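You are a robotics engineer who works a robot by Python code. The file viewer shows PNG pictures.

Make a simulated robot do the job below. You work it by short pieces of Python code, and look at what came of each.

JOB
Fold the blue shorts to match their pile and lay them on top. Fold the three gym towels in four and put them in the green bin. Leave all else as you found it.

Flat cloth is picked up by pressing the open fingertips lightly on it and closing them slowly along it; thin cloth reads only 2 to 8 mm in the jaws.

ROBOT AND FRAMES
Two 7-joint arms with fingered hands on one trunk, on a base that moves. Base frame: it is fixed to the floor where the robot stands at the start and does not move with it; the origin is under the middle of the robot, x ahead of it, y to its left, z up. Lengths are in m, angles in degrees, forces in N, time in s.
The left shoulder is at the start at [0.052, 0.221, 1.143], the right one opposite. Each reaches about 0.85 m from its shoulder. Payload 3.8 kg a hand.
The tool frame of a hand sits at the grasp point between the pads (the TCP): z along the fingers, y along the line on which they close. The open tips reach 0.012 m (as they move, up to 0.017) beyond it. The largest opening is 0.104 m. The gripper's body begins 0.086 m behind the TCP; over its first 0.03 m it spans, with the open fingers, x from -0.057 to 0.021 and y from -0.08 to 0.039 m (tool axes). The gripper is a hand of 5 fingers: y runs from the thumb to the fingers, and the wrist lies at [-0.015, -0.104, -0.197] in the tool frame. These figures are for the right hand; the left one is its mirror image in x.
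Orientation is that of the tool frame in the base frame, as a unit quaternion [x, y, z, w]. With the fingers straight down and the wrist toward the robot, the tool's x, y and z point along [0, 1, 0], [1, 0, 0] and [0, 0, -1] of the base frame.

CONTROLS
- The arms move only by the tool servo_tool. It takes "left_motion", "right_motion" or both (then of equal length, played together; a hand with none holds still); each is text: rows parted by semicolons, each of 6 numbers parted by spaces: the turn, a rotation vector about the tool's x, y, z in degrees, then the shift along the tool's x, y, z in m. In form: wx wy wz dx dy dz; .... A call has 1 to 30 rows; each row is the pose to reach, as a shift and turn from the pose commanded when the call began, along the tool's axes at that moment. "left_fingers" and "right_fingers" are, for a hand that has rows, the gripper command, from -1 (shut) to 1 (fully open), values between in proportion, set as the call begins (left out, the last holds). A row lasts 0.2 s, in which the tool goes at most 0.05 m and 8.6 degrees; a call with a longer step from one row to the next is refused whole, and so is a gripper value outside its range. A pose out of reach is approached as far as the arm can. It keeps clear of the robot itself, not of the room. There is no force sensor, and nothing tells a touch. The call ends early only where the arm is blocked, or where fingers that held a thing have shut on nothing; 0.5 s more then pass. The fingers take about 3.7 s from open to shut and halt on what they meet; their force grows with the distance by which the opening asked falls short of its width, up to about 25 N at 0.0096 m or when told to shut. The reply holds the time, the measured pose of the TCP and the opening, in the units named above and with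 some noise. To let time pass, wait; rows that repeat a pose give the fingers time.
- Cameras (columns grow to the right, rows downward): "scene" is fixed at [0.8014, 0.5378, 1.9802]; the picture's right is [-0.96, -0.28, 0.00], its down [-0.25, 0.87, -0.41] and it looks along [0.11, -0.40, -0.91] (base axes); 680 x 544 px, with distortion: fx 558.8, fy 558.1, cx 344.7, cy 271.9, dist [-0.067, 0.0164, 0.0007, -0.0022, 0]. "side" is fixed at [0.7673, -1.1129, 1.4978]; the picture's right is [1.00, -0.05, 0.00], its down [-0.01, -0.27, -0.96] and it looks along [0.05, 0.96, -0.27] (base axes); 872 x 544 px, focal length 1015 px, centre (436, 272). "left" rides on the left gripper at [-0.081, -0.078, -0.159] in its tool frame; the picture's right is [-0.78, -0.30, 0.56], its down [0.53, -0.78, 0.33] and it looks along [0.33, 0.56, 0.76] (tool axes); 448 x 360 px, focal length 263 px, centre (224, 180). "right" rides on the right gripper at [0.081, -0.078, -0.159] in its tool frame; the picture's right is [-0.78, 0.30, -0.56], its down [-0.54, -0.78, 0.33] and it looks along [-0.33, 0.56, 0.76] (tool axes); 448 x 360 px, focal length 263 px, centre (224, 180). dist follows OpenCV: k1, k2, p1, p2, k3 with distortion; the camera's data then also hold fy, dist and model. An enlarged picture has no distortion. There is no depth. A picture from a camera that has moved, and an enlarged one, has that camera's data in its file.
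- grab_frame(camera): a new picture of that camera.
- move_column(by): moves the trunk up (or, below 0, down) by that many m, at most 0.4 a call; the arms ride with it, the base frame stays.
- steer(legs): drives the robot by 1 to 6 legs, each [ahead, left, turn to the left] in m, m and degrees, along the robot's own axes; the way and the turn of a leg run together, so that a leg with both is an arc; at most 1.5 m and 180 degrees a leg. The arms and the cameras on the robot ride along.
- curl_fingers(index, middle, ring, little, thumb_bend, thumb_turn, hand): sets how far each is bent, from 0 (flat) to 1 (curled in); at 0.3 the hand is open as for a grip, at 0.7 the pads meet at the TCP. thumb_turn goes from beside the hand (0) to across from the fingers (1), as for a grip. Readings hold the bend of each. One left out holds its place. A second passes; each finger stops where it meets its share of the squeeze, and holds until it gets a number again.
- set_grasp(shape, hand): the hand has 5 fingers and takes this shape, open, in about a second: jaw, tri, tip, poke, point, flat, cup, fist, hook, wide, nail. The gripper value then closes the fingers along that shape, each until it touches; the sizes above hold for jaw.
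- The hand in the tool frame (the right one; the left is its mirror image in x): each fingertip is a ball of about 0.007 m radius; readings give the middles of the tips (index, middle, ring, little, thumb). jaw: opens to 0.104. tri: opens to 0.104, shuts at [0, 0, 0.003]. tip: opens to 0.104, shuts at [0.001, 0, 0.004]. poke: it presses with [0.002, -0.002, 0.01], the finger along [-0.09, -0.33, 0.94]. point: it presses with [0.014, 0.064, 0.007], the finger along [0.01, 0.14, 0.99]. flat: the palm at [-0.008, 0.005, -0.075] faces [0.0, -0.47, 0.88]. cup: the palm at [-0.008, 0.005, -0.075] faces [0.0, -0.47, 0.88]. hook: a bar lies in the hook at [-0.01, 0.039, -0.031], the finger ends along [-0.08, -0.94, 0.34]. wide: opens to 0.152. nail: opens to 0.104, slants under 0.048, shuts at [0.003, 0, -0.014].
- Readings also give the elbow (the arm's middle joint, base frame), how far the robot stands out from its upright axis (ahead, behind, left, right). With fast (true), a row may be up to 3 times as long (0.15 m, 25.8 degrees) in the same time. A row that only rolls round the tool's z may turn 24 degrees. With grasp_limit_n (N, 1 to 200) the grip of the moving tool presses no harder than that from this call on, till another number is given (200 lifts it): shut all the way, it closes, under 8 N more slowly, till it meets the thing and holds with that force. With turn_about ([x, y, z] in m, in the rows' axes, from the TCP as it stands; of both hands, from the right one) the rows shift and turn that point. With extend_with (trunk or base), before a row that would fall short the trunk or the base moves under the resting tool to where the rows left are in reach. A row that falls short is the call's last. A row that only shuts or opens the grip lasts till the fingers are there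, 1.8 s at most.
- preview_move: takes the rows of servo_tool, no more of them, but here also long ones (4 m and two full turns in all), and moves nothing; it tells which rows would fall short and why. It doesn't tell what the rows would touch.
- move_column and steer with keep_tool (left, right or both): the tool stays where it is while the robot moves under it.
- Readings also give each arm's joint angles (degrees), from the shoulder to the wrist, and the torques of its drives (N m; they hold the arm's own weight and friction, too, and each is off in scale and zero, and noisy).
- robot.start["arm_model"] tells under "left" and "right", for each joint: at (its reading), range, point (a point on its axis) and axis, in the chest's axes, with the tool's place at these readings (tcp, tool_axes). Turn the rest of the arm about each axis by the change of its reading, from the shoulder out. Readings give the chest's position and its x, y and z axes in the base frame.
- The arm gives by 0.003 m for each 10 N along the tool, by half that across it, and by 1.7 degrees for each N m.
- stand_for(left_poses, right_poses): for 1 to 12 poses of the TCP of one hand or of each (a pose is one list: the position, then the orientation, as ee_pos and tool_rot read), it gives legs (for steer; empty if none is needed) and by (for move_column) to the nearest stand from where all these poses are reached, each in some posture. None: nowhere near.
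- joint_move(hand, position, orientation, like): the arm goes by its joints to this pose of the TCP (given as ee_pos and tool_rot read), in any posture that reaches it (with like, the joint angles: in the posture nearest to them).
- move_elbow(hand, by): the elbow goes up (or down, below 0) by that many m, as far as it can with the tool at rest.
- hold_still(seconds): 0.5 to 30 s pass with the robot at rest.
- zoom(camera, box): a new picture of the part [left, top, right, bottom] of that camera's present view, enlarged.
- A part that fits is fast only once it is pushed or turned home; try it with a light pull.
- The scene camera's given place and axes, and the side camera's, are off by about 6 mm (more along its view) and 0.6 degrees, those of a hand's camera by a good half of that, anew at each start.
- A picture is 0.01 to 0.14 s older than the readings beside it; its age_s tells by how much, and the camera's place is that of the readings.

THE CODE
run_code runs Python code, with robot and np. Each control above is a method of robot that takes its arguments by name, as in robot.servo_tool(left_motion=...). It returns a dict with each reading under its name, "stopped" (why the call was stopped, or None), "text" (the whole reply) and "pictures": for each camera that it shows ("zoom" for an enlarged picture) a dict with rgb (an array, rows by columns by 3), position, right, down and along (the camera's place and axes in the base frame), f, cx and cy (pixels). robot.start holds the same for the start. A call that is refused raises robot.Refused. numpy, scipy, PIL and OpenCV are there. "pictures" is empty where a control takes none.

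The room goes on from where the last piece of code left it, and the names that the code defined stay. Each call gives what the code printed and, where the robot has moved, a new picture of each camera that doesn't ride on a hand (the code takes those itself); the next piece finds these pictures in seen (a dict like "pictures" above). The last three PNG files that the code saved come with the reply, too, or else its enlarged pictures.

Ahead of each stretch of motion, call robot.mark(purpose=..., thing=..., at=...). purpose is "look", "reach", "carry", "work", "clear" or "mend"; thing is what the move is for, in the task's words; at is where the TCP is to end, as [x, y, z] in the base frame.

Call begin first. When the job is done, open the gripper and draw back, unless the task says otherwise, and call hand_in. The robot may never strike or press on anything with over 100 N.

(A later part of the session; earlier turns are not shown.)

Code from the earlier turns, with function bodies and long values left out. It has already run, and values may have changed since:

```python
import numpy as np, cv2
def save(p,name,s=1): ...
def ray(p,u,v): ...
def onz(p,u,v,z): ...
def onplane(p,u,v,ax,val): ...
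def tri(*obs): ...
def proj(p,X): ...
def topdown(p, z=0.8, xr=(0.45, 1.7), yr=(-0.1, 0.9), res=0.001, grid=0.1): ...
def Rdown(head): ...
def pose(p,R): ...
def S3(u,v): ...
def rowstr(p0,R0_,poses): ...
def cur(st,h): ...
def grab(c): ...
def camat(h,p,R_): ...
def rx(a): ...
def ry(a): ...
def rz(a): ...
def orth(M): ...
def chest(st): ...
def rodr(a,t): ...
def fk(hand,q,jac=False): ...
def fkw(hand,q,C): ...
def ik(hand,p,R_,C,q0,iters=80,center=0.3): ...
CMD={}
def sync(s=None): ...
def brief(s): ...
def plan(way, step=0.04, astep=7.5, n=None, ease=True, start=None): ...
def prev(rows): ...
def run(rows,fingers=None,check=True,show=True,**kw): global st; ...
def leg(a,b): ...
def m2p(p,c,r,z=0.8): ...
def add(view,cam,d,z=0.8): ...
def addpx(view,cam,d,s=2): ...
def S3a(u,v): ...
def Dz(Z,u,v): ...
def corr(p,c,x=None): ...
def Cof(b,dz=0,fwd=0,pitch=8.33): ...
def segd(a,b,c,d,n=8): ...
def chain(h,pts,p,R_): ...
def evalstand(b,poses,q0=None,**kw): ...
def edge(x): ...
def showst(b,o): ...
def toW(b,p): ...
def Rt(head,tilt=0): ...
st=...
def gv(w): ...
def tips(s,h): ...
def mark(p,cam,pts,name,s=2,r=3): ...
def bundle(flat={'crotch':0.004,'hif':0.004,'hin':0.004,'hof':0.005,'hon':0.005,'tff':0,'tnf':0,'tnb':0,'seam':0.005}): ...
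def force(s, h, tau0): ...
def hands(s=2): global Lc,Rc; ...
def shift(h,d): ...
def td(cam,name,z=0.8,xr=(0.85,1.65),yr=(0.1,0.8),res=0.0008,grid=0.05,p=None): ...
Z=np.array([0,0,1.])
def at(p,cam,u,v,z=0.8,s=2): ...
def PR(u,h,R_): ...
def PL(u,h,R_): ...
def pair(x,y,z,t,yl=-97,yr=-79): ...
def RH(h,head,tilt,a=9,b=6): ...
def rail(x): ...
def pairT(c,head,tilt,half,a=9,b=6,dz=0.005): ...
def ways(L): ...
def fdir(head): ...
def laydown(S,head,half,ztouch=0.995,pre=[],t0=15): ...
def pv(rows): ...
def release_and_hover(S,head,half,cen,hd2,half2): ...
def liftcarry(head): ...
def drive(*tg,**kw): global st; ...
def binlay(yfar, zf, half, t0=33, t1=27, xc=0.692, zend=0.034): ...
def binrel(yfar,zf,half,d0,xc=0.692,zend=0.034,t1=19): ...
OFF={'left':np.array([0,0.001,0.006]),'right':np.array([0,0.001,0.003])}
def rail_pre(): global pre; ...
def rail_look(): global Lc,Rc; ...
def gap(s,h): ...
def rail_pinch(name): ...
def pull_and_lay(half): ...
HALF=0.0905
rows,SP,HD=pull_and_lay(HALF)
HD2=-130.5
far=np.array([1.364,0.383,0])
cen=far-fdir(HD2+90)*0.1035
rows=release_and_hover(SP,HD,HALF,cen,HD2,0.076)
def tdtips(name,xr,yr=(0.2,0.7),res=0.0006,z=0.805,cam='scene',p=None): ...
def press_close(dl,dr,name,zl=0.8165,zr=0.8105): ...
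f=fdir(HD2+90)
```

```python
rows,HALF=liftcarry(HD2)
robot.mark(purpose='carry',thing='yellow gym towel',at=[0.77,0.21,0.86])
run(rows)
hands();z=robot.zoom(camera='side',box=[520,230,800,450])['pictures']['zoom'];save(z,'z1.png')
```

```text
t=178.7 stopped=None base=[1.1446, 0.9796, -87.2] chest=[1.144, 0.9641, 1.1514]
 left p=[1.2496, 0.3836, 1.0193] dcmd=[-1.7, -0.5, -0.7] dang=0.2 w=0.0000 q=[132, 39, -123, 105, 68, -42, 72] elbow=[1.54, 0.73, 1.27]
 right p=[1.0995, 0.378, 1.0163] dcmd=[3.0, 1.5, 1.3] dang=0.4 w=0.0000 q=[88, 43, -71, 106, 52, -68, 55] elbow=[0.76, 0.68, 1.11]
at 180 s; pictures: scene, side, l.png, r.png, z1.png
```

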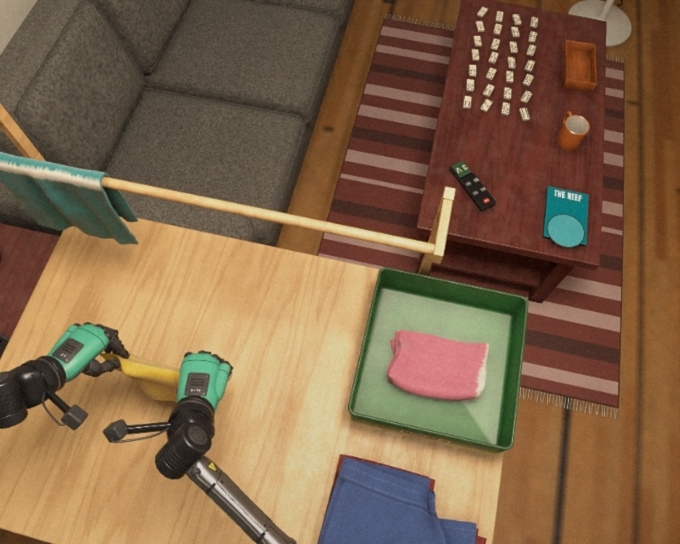

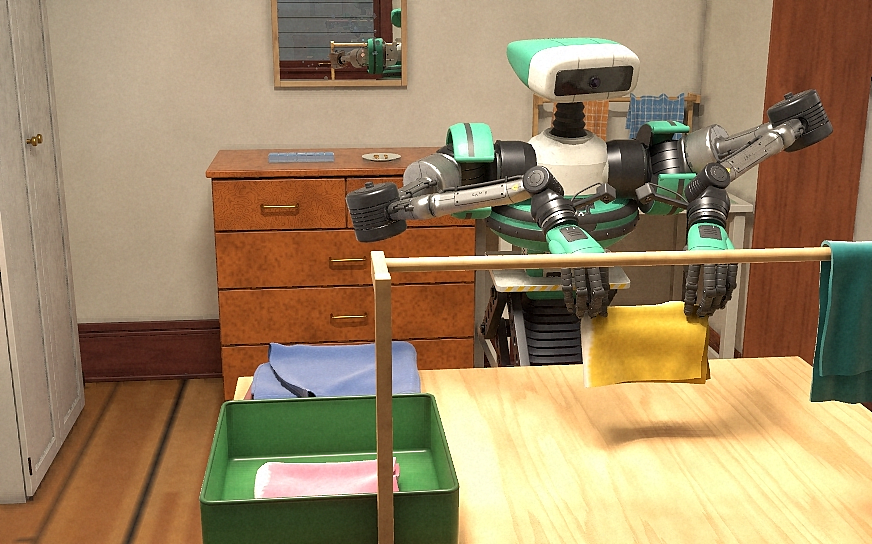

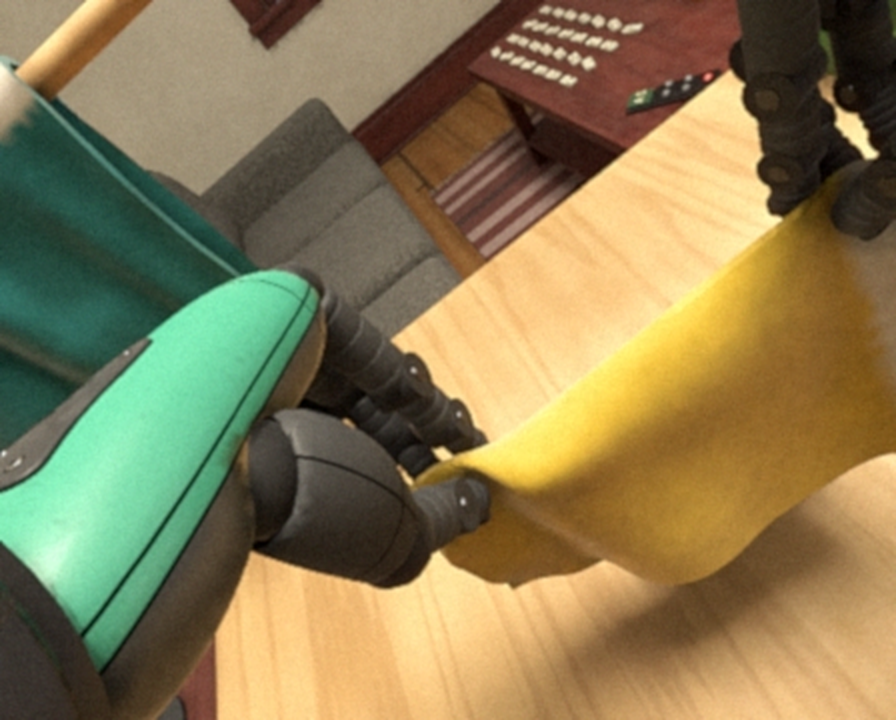

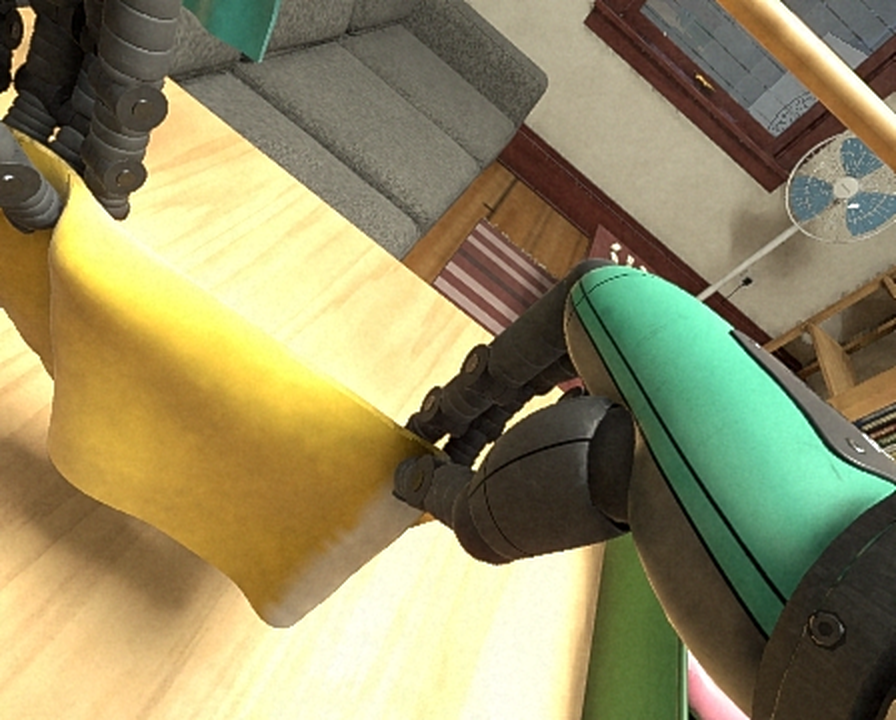

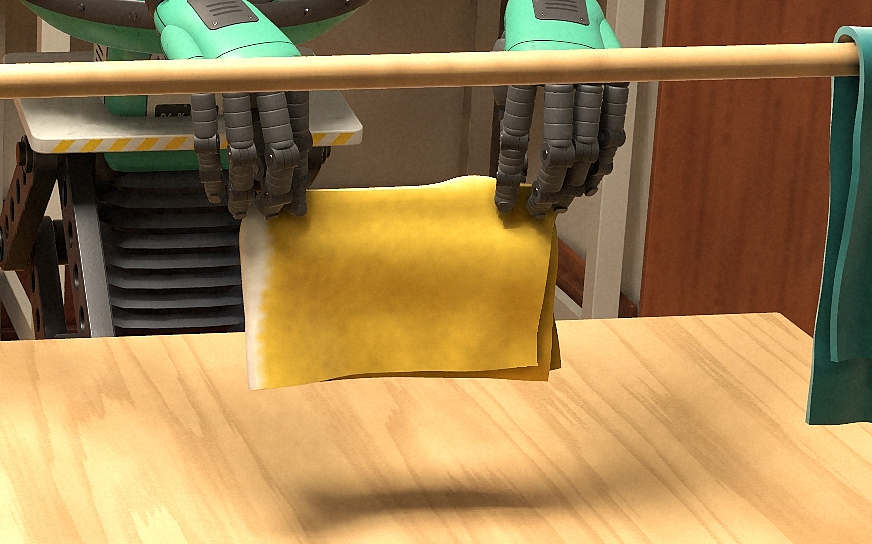

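```python
drive((0.657,0.938,-87))
def binlay2(yfar,z0,z1,half,xc=0.692,t0=33,t1=19,dend=0.107):
    # z0: height under the free edges, z1: height under the fold
    f=fdir(-87.3);o=np.array([xc,0.169,0])+f*(0.169-yfar)
    P=lambda d,z,t:pairT(o-f*d+Z*z,-87.3,t,half,6.5,12)
    a=plan(ways([P(0.12,max(1.012,z1+0.14),22),P(0.02,max(0.965,z0+0.14),t0),P(-0.003,z0+0.112,t0)]),step=0.035)
    e=z1+0.032
    b=plan(ways([P(0.012,z0+0.097,t0),P(0.055,(z0+0.097+e)/2+0.002,(t0+t1)/2+3),P(dend-0.015,e+0.004,t1+4),P(dend,e,t1)]),step=0.018,start={h:a[h][-1] for h in a},ease=False)
    return {h:a[h]+b[h] for h in a}
for yf in(0.085,0.095,0.105):
    r1=binlay2(yf,0.803,0.83,HALF-0.0015);print(yf,len(r1['left']),prev(r1)[:120])
td('scene','t1.png',z=0.815,xr=(0.48,0.92),yr=(-0.03,0.42),res=0.0005)
```

```text
t=188.1 stopped=stopped in leg 1: the robot was blocked (the scanner: something stands in the base's way); the commanded pose is now the measured one base=[0.6713, 0.9366, -86.9] chest=[0.6734, 0.924, 1.1514]
 left p=[0.7788, 0.3432, 1.0187] dcmd=[0.0, 0.0, 0.0] dang=0.0 w=0.0000 q=[132, 39, -123, 105, 68, -42, 72] elbow=[1.07, 0.69, 1.27]
 right p=[0.6315, 0.3371, 1.0161] dcmd=[0.0, 0.0, 0.0] dang=0.0 w=0.0000 q=[87, 43, -71, 105, 51, -68, 55] elbow=[0.29, 0.63, 1.11]
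 stopped in leg 1: the robot was blocked (the scanner: something stands in the base's way); the commanded pose is now the measured one
0.085 17 left hand would fall short: row 9, 10, 11 (row 9: the arm is stretched; short by 0.01 m and 0.0 degrees; another posture
0.095 17 every row is in reach
0.105 17 every row is in reach
at 188 s; pictures: scene, side, t1.png
```

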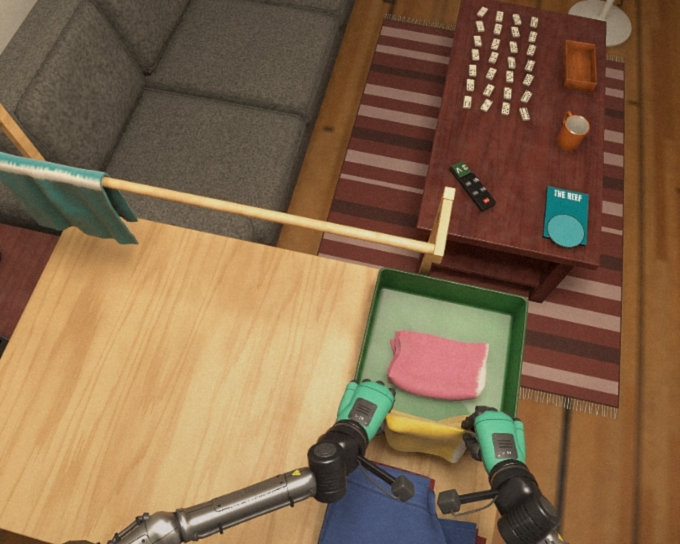

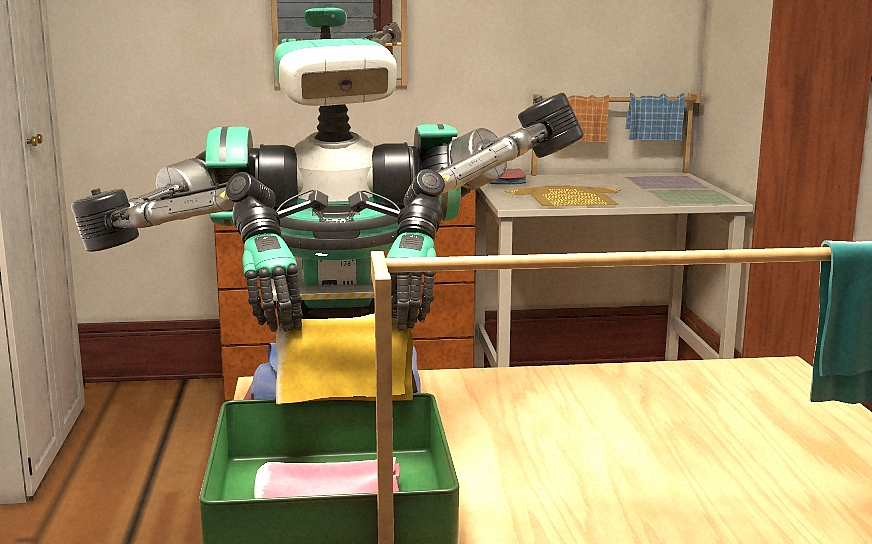

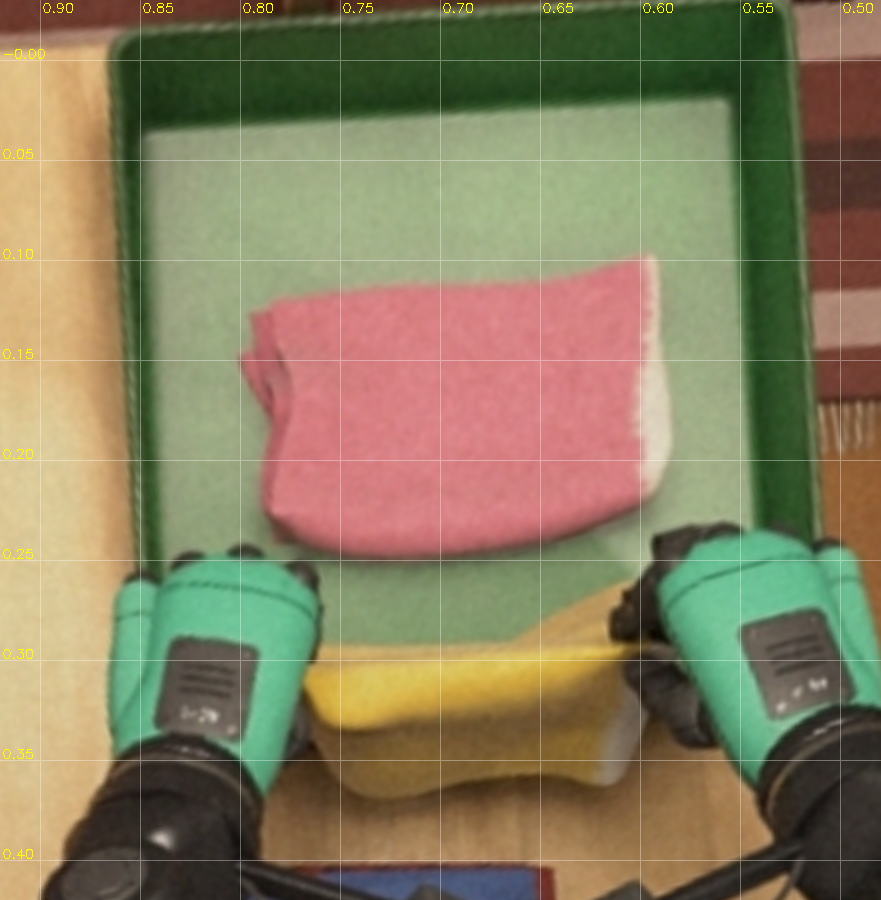

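```python
def binlay3(yfar,z0,z1,half,xc=0.692,dend=0.12):
    f=fdir(-87.3);o=np.array([xc,0.169,0])+f*(0.169-yfar)
    P=lambda d,z,t:pairT(o-f*d+Z*z,-87.3,t,half,6.5,12)
    a=plan(ways([P(0.12,max(1.012,z1+0.15),24),P(0.02,max(0.97,z0+0.145),35),P(-0.002,z0+0.112,36)]),step=0.035)
    e=z1+0.03
    b=plan(ways([P(0.014,z0+0.098,35),P(0.05,z0+0.087,32),P(dend-0.03,e+0.016,26),P(dend,e,21)]),step=0.018,start={h:a[h][-1] for h in a},ease=False)
    return {h:a[h]+b[h] for h in a}
HALF=0.0742
r1=binlay3(0.095,0.81,0.832,HALF)
run(r1)
hands();z=robot.zoom(camera='scene',box=[330,260,550,460])['pictures']['zoom'];save(z,'z1.png')
```

```text
t=192.2 stopped=None base=[0.6713, 0.9366, -86.9] chest=[0.6734, 0.9242, 1.1522]
 left p=[0.7632, 0.2187, 0.8677] dcmd=[-0.8, 0.3, 0.7] dang=0.2 w=0.0000 q=[97, 24, -112, 72, 31, -30, 82] elbow=[1.0, 0.62, 1.13]
 right p=[0.6161, 0.2123, 0.8627] dcmd=[0.4, 0.8, 0.7] dang=0.3 w=0.0000 q=[70, 30, -70, 74, 28, -38, 48] elbow=[0.34, 0.63, 1.03]
at 192 s; pictures: scene, side, l.png, r.png, z1.png
```

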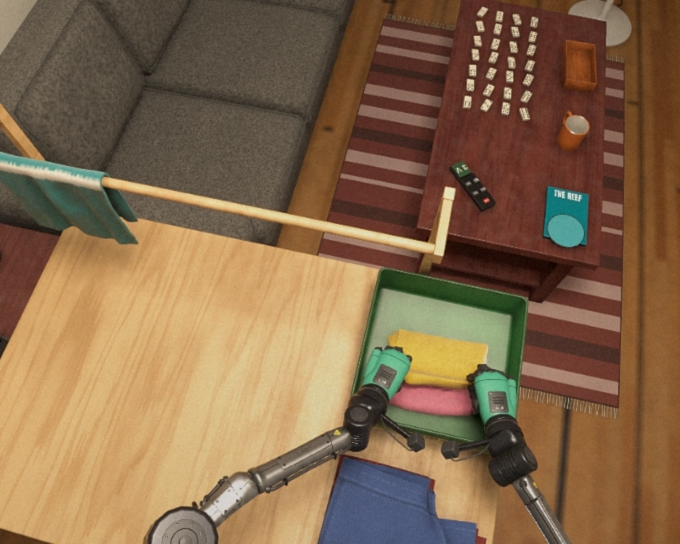

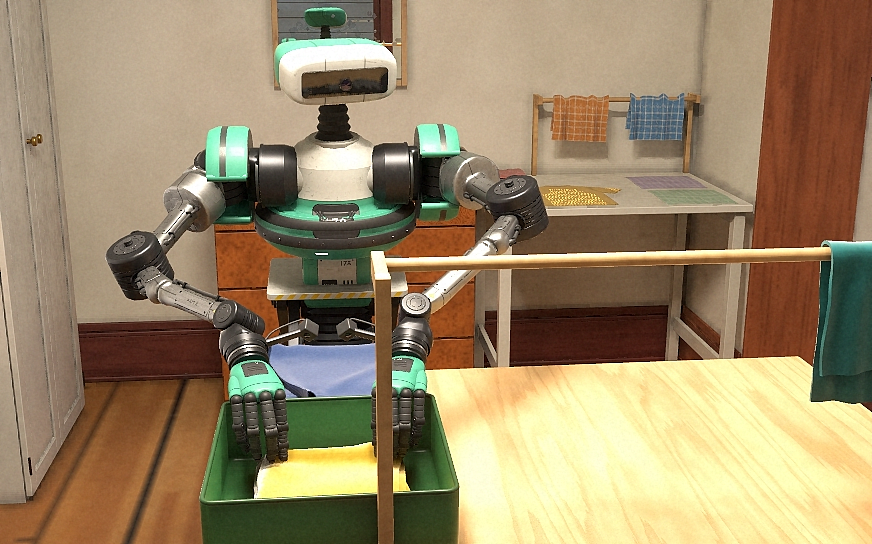

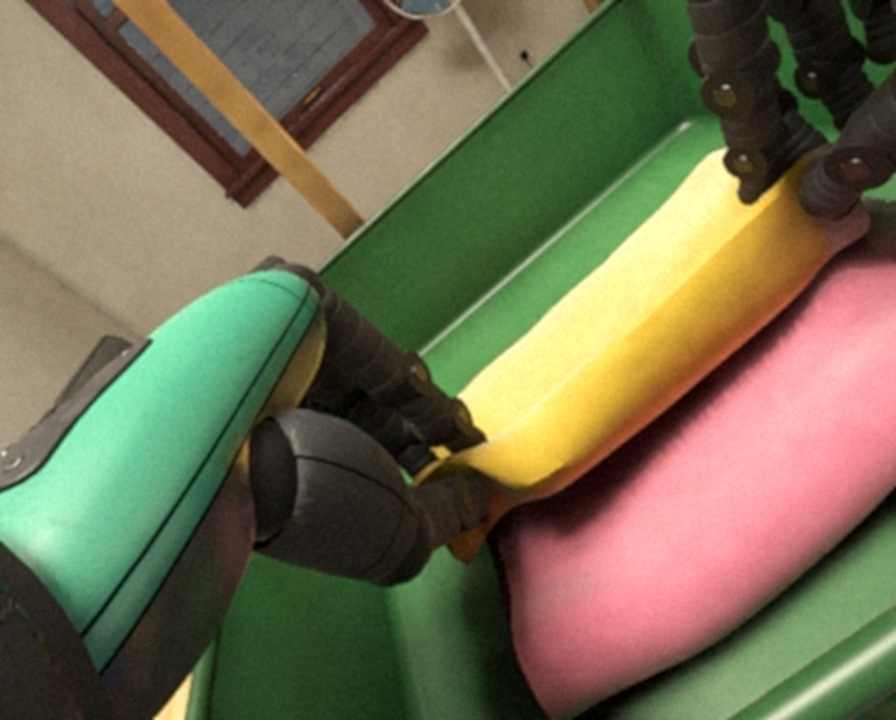

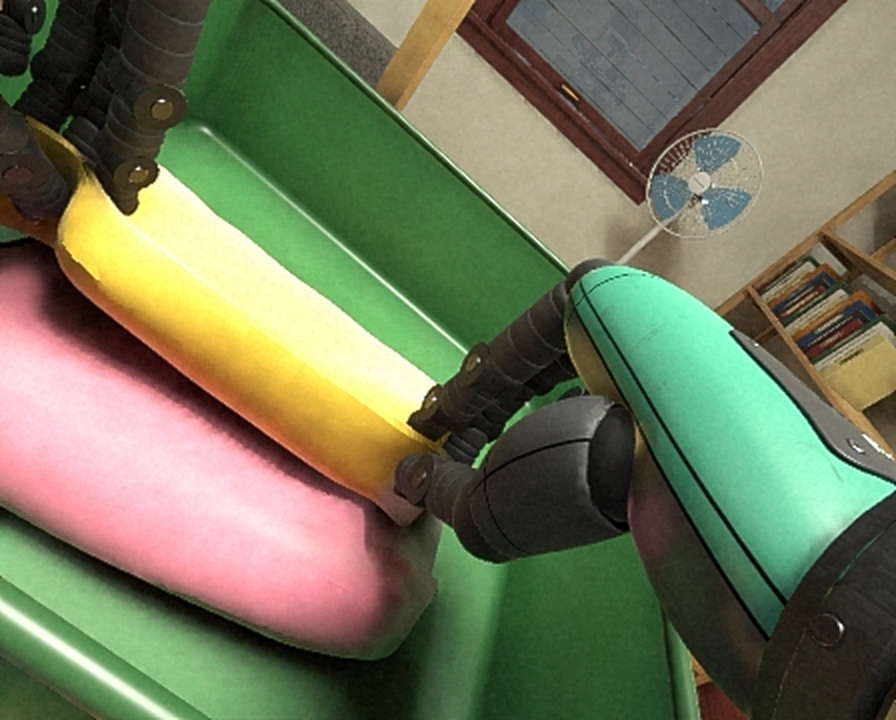

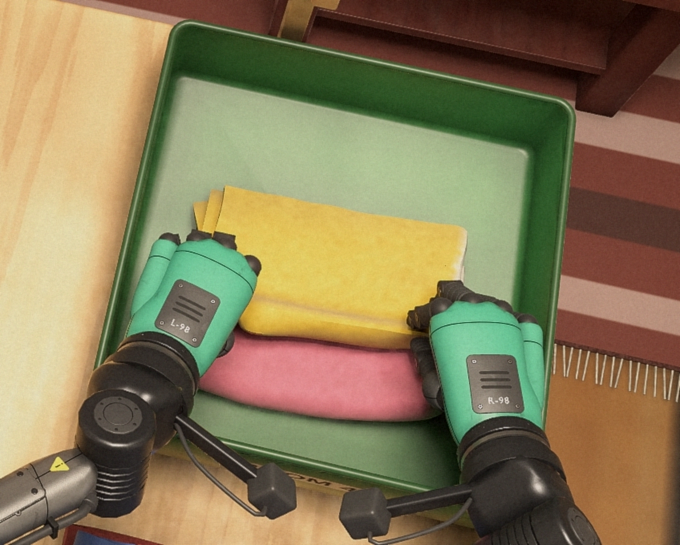

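```python
P,r2=binrel(0.095,0.823,HALF,0.122,t1=21)
robot.mark(purpose='clear',thing='yellow gym towel',at=[float(v) for v in r2['left'][-1][0]])
run(plan(ways([P(0.122,0.856,21)]),n=1),show=False,check=False)
run(r2,fingers={'left':gv(0.052),'right':gv(0.052)})
hands();z=robot.zoom(camera='scene',box=[330,260,550,460])['pictures']['zoom'];save(z,'z1.png')
```

```text
t=195.9 stopped=None base=[0.6713, 0.9366, -86.9] chest=[0.6731, 0.9232, 1.1515]
 left p=[0.7593, 0.3187, 1.0959] dcmd=[0.1, 0.4, 0.9] dang=0.1 w=0.0525 q=[125, 42, -110, 111, 38, -50, 83] elbow=[1.08, 0.69, 1.24]
 right p=[0.6107, 0.3112, 1.0905] dcmd=[-0.3, -0.1, 0.5] dang=0.2 w=0.0522 q=[84, 47, -64, 113, 32, -62, 54] elbow=[0.27, 0.65, 1.1]
at 196 s; pictures: scene, side, l.png, r.png, z1.png
```

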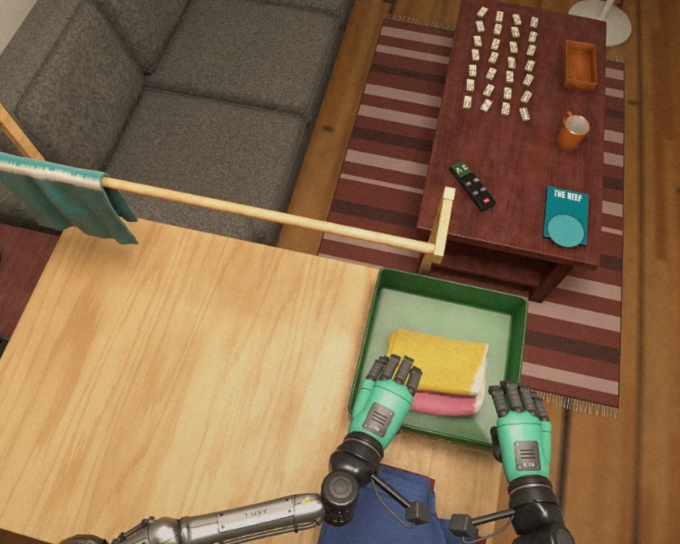

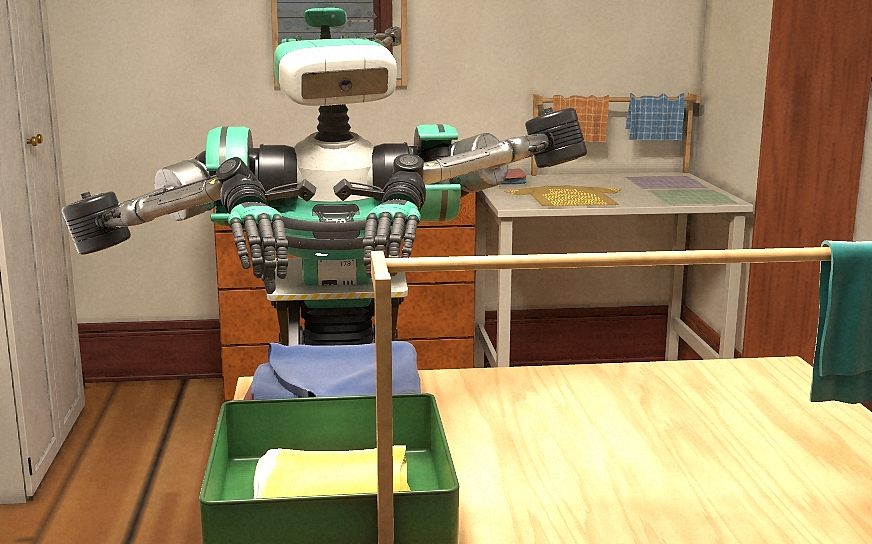

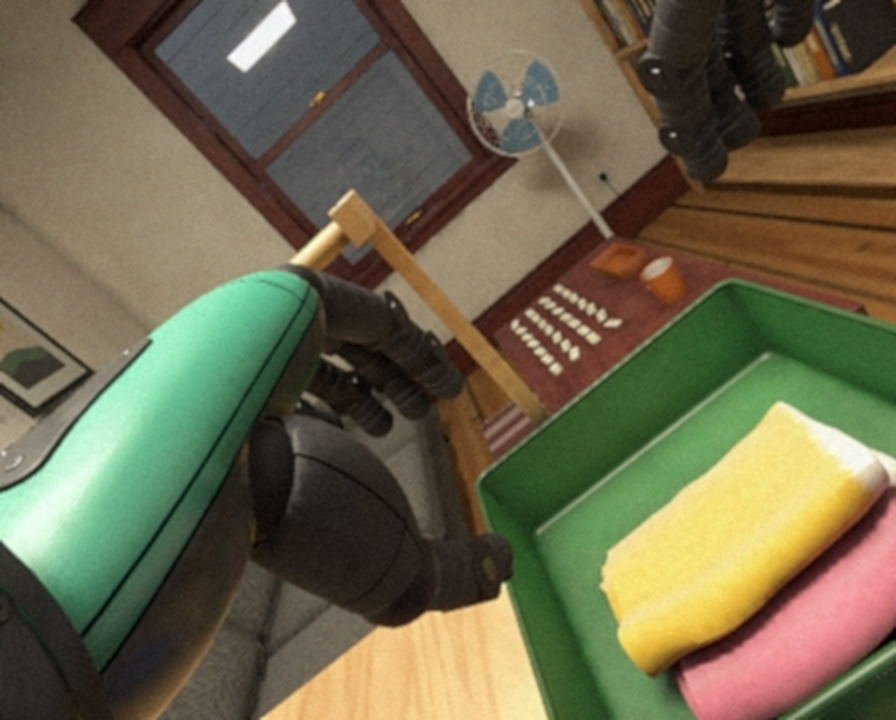

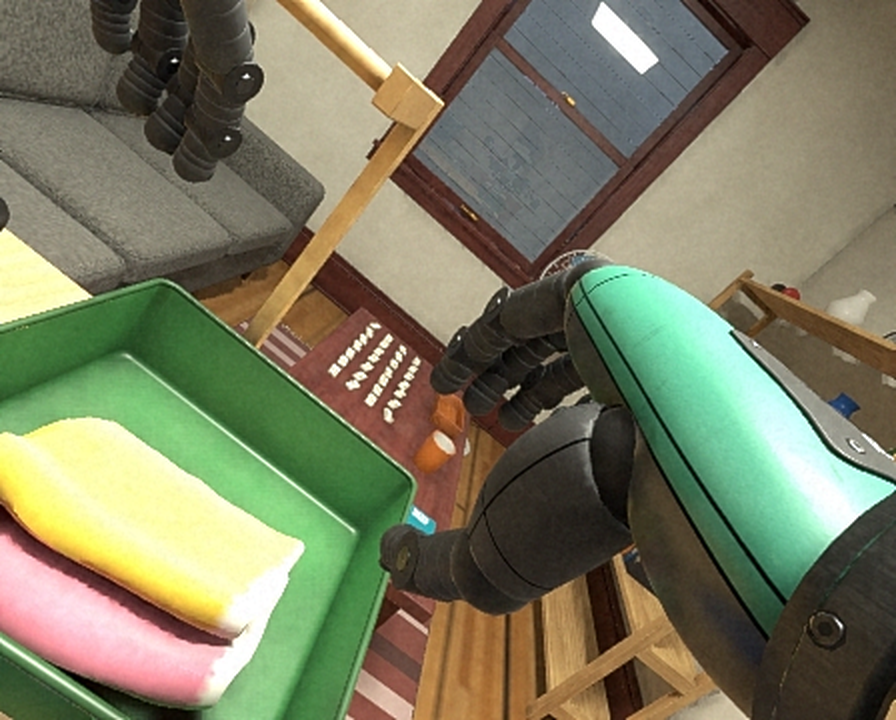

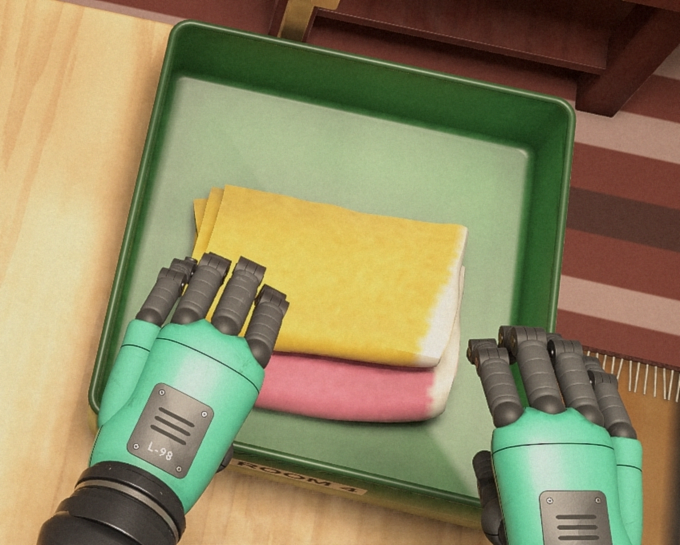

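```python
sync()
robot.mark(purpose='reach',thing='teal gym towel',at=[1.545,0.14,1.175])
drive((1.405,0.996,-87))
Lc=grab('left');Rc=grab('right')
for h,p,n in(('left',Lc,'l.png'),('right',Rc,'r.png')):
    mark(p,h,[rail(x)+(OFF[h] if h=='left' else 0) for x in np.arange(1.3,1.651,0.05)],n,r=3)
```

```text
t=200.7 stopped=None base=[1.4116, 0.997, -87.1] chest=[1.4129, 0.9833, 1.1515]
 left p=[1.5005, 0.3785, 1.0962] dcmd=[0.0, 0.0, 0.0] dang=0.0 w=0.0525 q=[125, 42, -110, 111, 38, -50, 82] elbow=[1.82, 0.75, 1.24]
 right p=[1.3518, 0.3711, 1.0902] dcmd=[0.0, 0.0, 0.0] dang=0.0 w=0.0522 q=[84, 47, -64, 113, 32, -62, 54] elbow=[1.01, 0.71, 1.1]
at 201 s; pictures: scene, side, l.png, r.png
```

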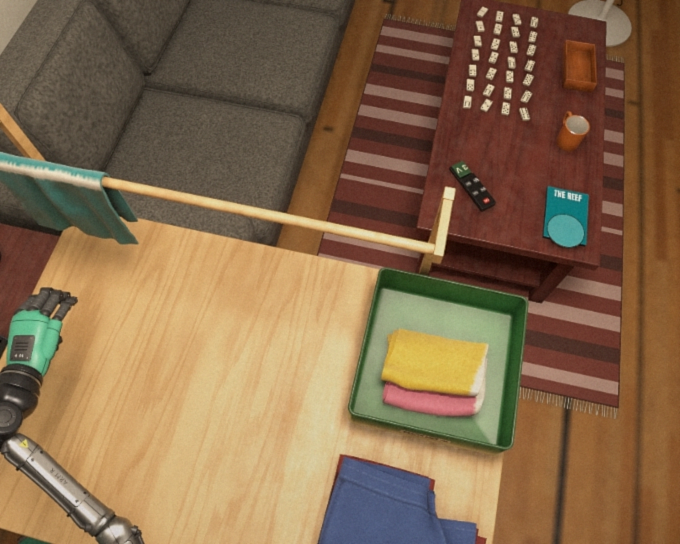

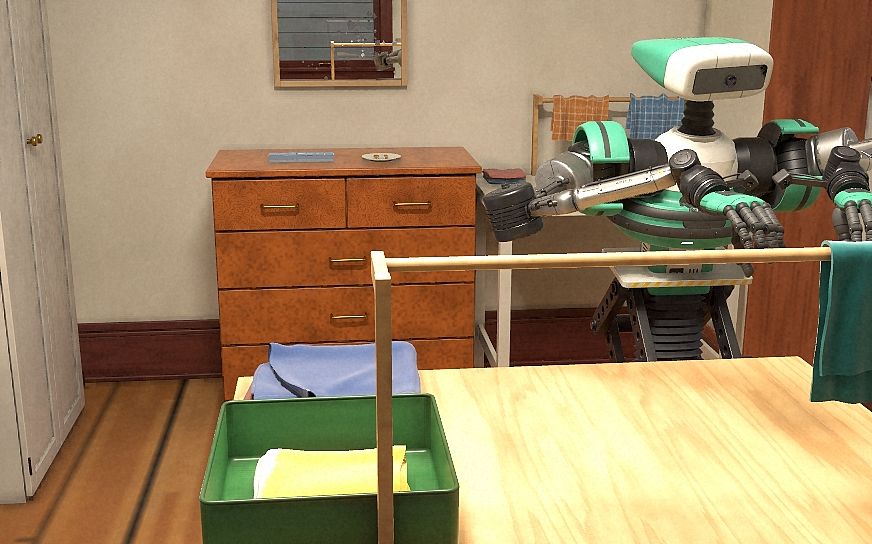

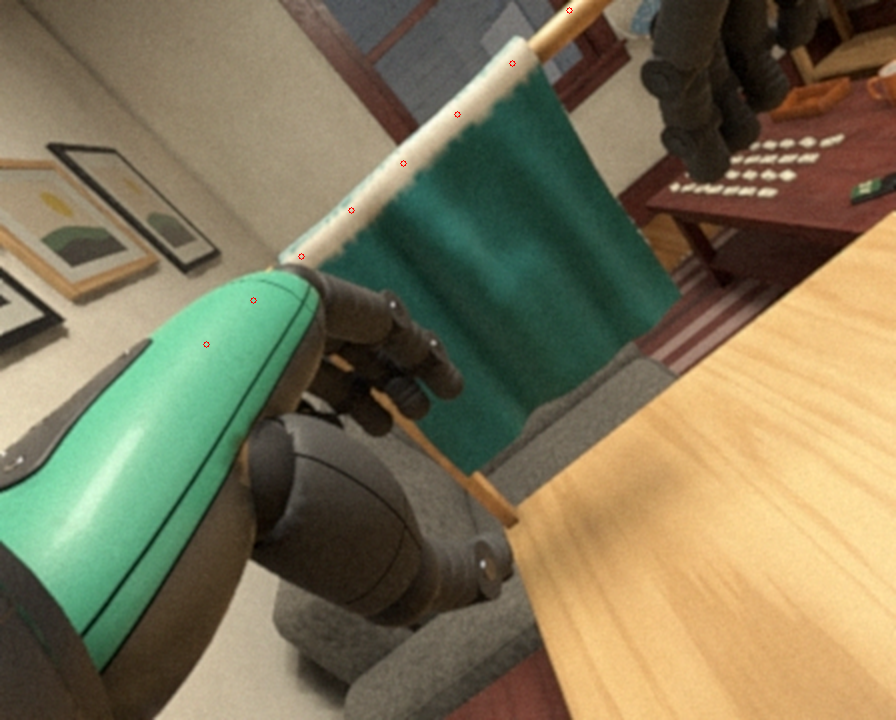

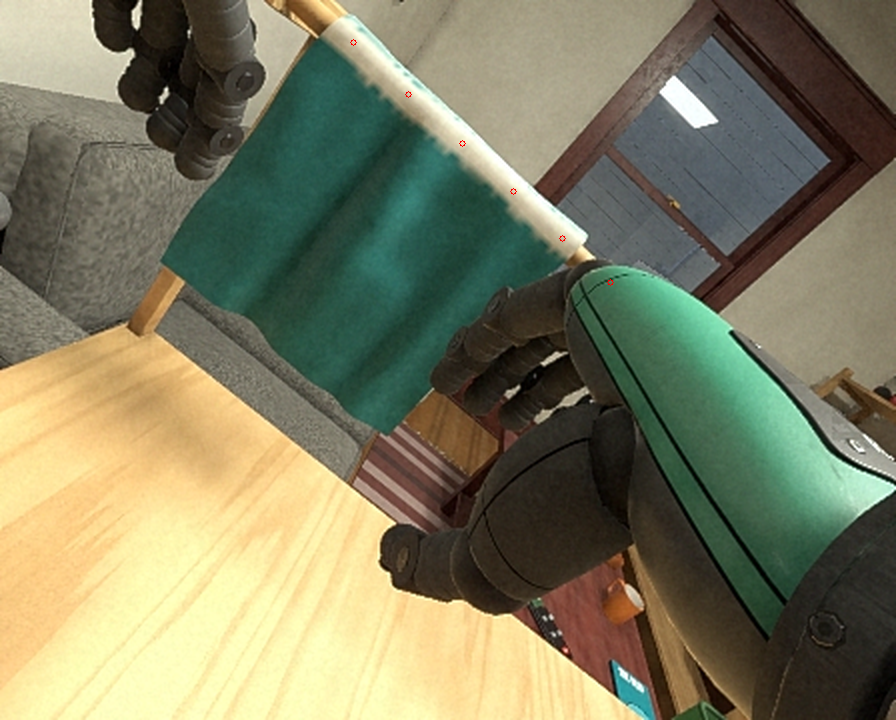

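```python
XS={'left':1.534,'right':1.366}
rows=rail_pre()
run(rows,check=False)
rail_look()
```

```text
7 every row is in reach
t=202.6 stopped=None base=[1.4116, 0.997, -87.1] chest=[1.4127, 0.983, 1.1513]
 left p=[1.5308, 0.1929, 1.1875] dcmd=[-0.3, -0.4, 0.1] dang=0.2 w=0.0525 q=[101, 25, -98, 65, -43, -40, 129] elbow=[1.75, 0.68, 1.16]
 right p=[1.3626, 0.1834, 1.1841] dcmd=[-0.5, -0.8, -0.3] dang=0.4 w=0.0522 q=[70, 16, -39, 66, -58, -16, 92] elbow=[1.15, 0.67, 1.03]
at 203 s; pictures: scene, side, l.png, r.png
```

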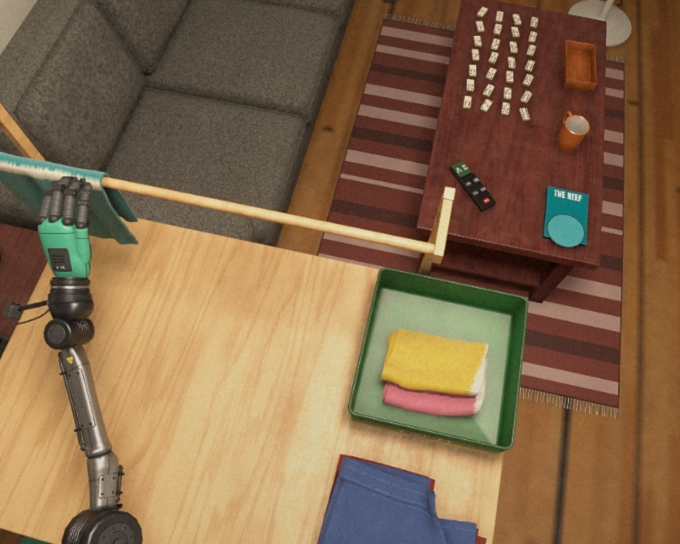

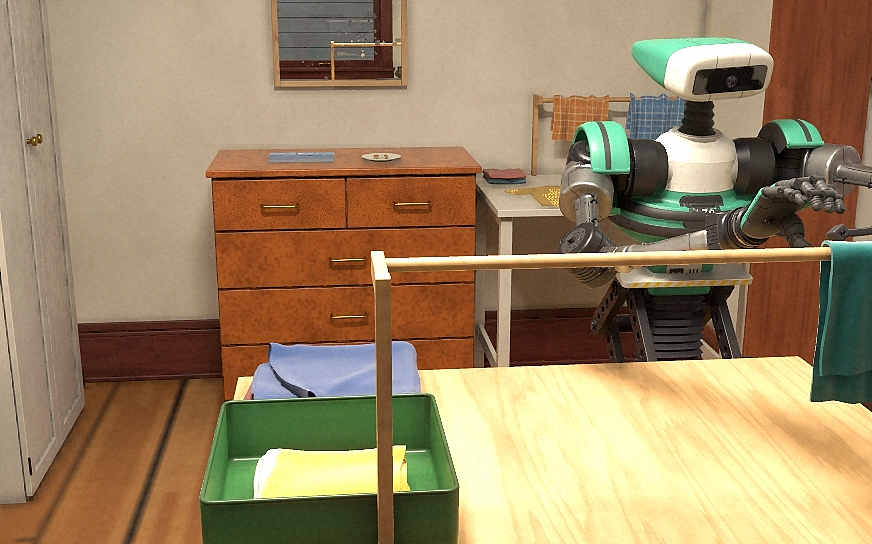

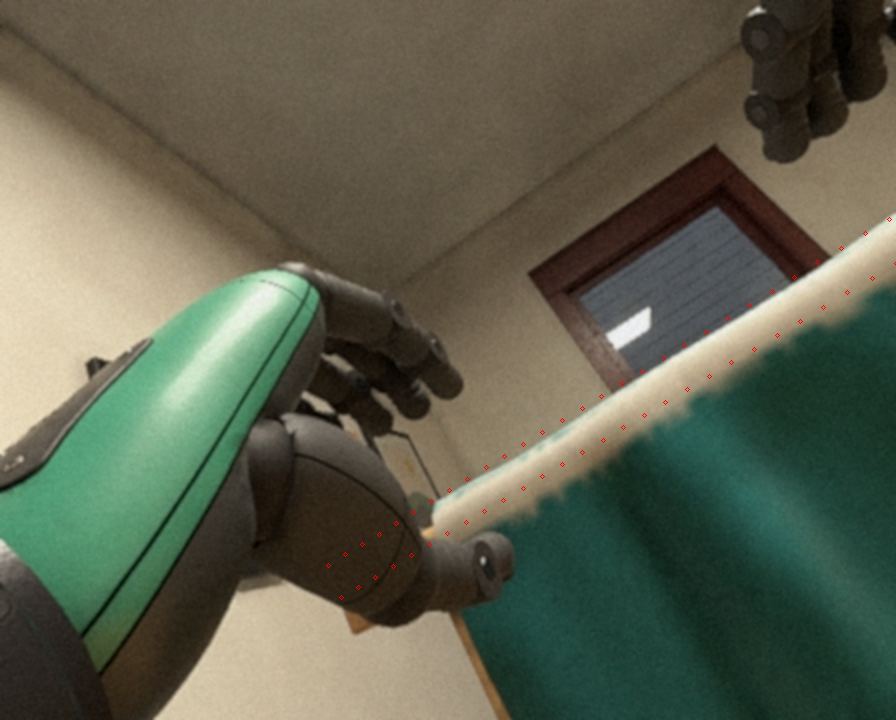

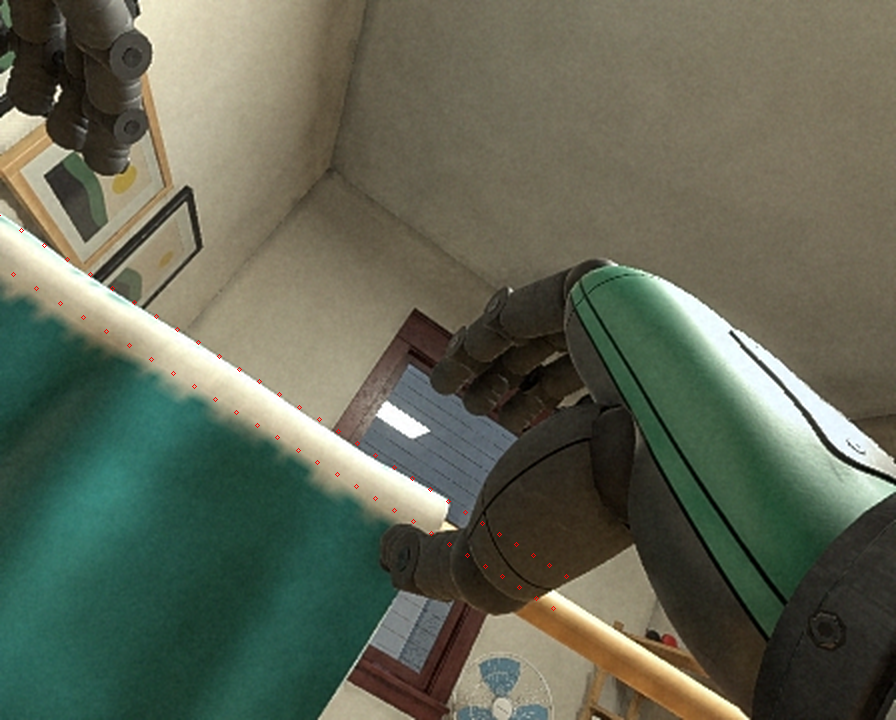

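```python
print(st['robot x, y, heading'],CMD['left'][0],CMD['right'][0],st['trunk travel left (down, up)'])
td('scene','top.png',z=0.8,xr=(0.45,1.75),yr=(-0.1,0.85),res=0.0013)
hands()
```

```text
[1.4116, 0.997, -87.1] [1.5311019  0.19327073 1.18737231] [1.3631019  0.18419873 1.18437231] [-0.224, 0.232]
at 203 s; pictures: top.png, l.png, r.png
```

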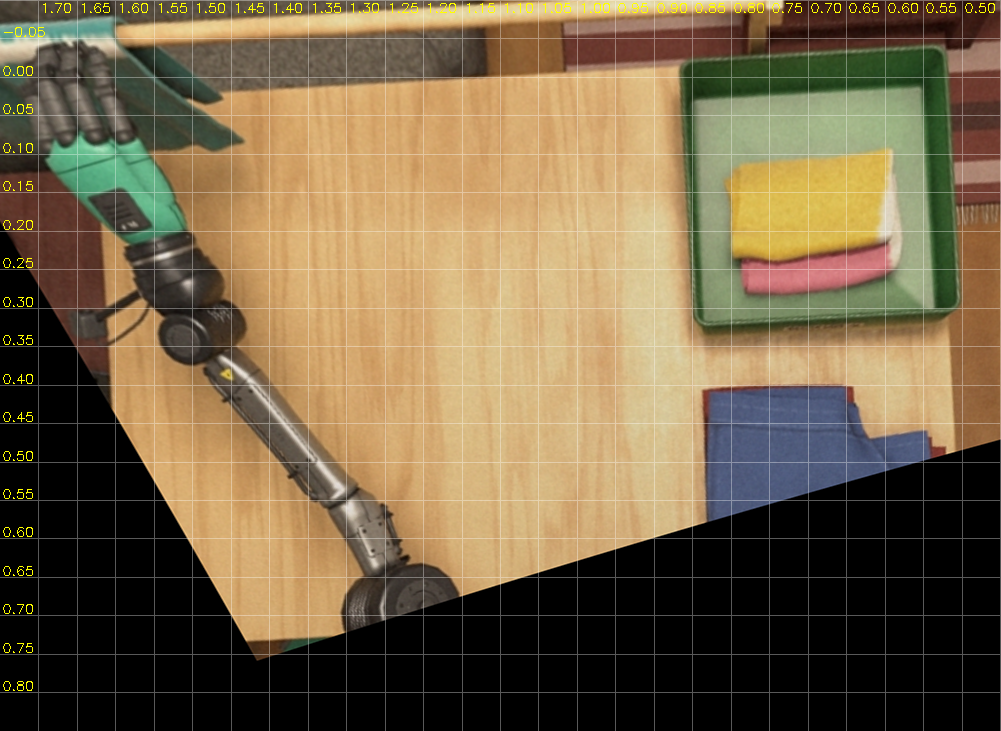

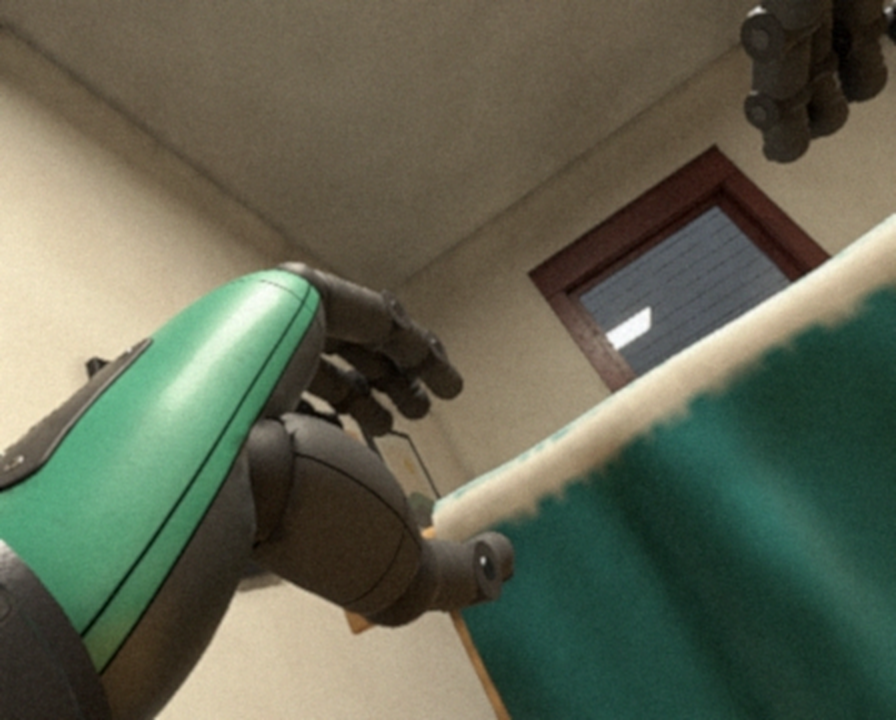

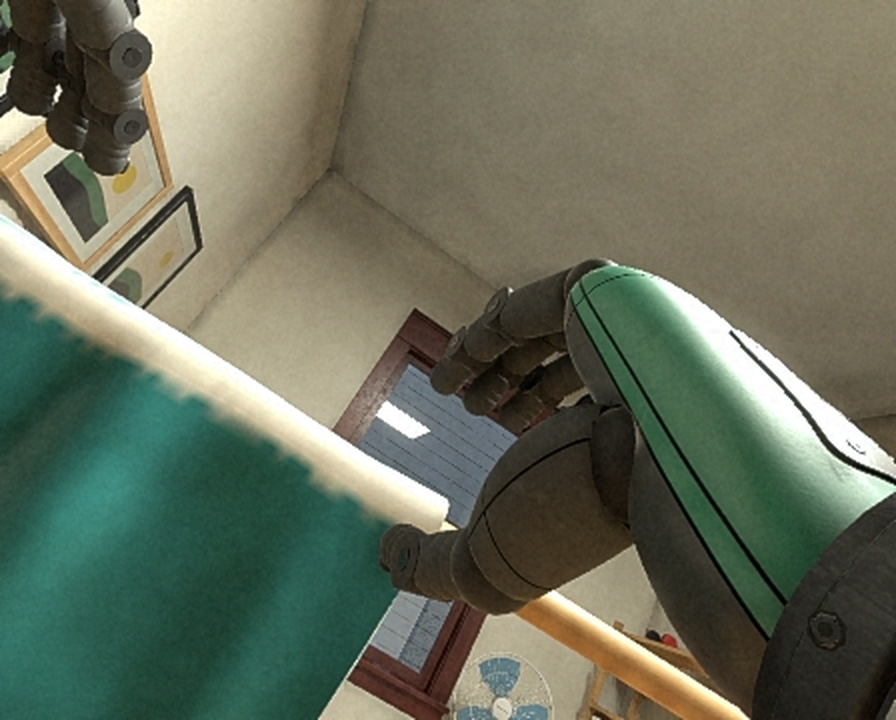

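```python
XS={'left':1.535,'right':1.369}
robot.mark(purpose='reach',thing='teal gym towel',at=[float(v) for v in rail(XS['left'])])
rail_pinch('teal gym towel')
hands()
```

```text
t=206.7 stopped=None base=[1.4116, 0.997, -87.1] chest=[1.4124, 0.9838, 1.1519]
 left p=[1.5341, 0.142, 1.1776] dcmd=[-0.8, 0.2, 2.2] dang=0.2 w=0.0100 q=[98, 12, -98, 38, -58, -32, 148] elbow=[1.68, 0.67, 1.14]
 right p=[1.3682, 0.1334, 1.1747] dcmd=[-0.7, 0.6, 2.3] dang=0.4 w=0.0063 q=[82, 9, -50, 39, -100, -18, 144] elbow=[1.19, 0.65, 1.08]
left [[-0.0061, 0.0122, 0.0047], [0.0106, 0.0106, 0.0047], [0.0282, 0.0081, 0.0015], [0.0431, 0.0029, -0.0116], [-0.0001, -0.0249, 0.0045]] 0.0236
right [[0.007, 0.0086, 0.0056], [-0.0115, 0.0062, 0.0059], [-0.0283, 0.0036, 0.0023], [-0.0421, 0.0028, -0.0126], [0.0001, -0.0273, 0.0042]] 0.0226
t=210.1 stopped=None base=[1.4116, 0.9971, -87.1] chest=[1.4124, 0.9835, 1.1511]
 left p=[1.5327, 0.1685, 1.1806] dcmd=[-0.8, 1.0, 1.3] dang=0.1 w=0.0000 q=[99, 20, -96, 54, -50, -36, 135] elbow=[1.72, 0.68, 1.15]
 right p=[1.3671, 0.1583, 1.1759] dcmd=[-0.4, -0.3, -0.4] dang=0.2 w=0.0000 q=[74, 12, -40, 54, -82, -14, 115] elbow=[1.17, 0.66, 1.05]
left [[-0.0058, 0.0041, 0.0033], [0.0117, 0.0042, 0.0045], [0.0272, 0.0055, -0.0001], [0.0423, 0.0025, -0.0121], [-0.0014, -0.0151, 0.0022]] 0.0057
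right [[0.0075, -0.0002, 0.0026], [-0.0108, 0.0007, 0.0046], [-0.0263, -0.0016, -0.0001], [-0.0421, 0.0028, -0.0126], [0.0005, -0.0181, 0.0029]] 0.0052
at 210 s; pictures: scene, side, l.png, r.png
```

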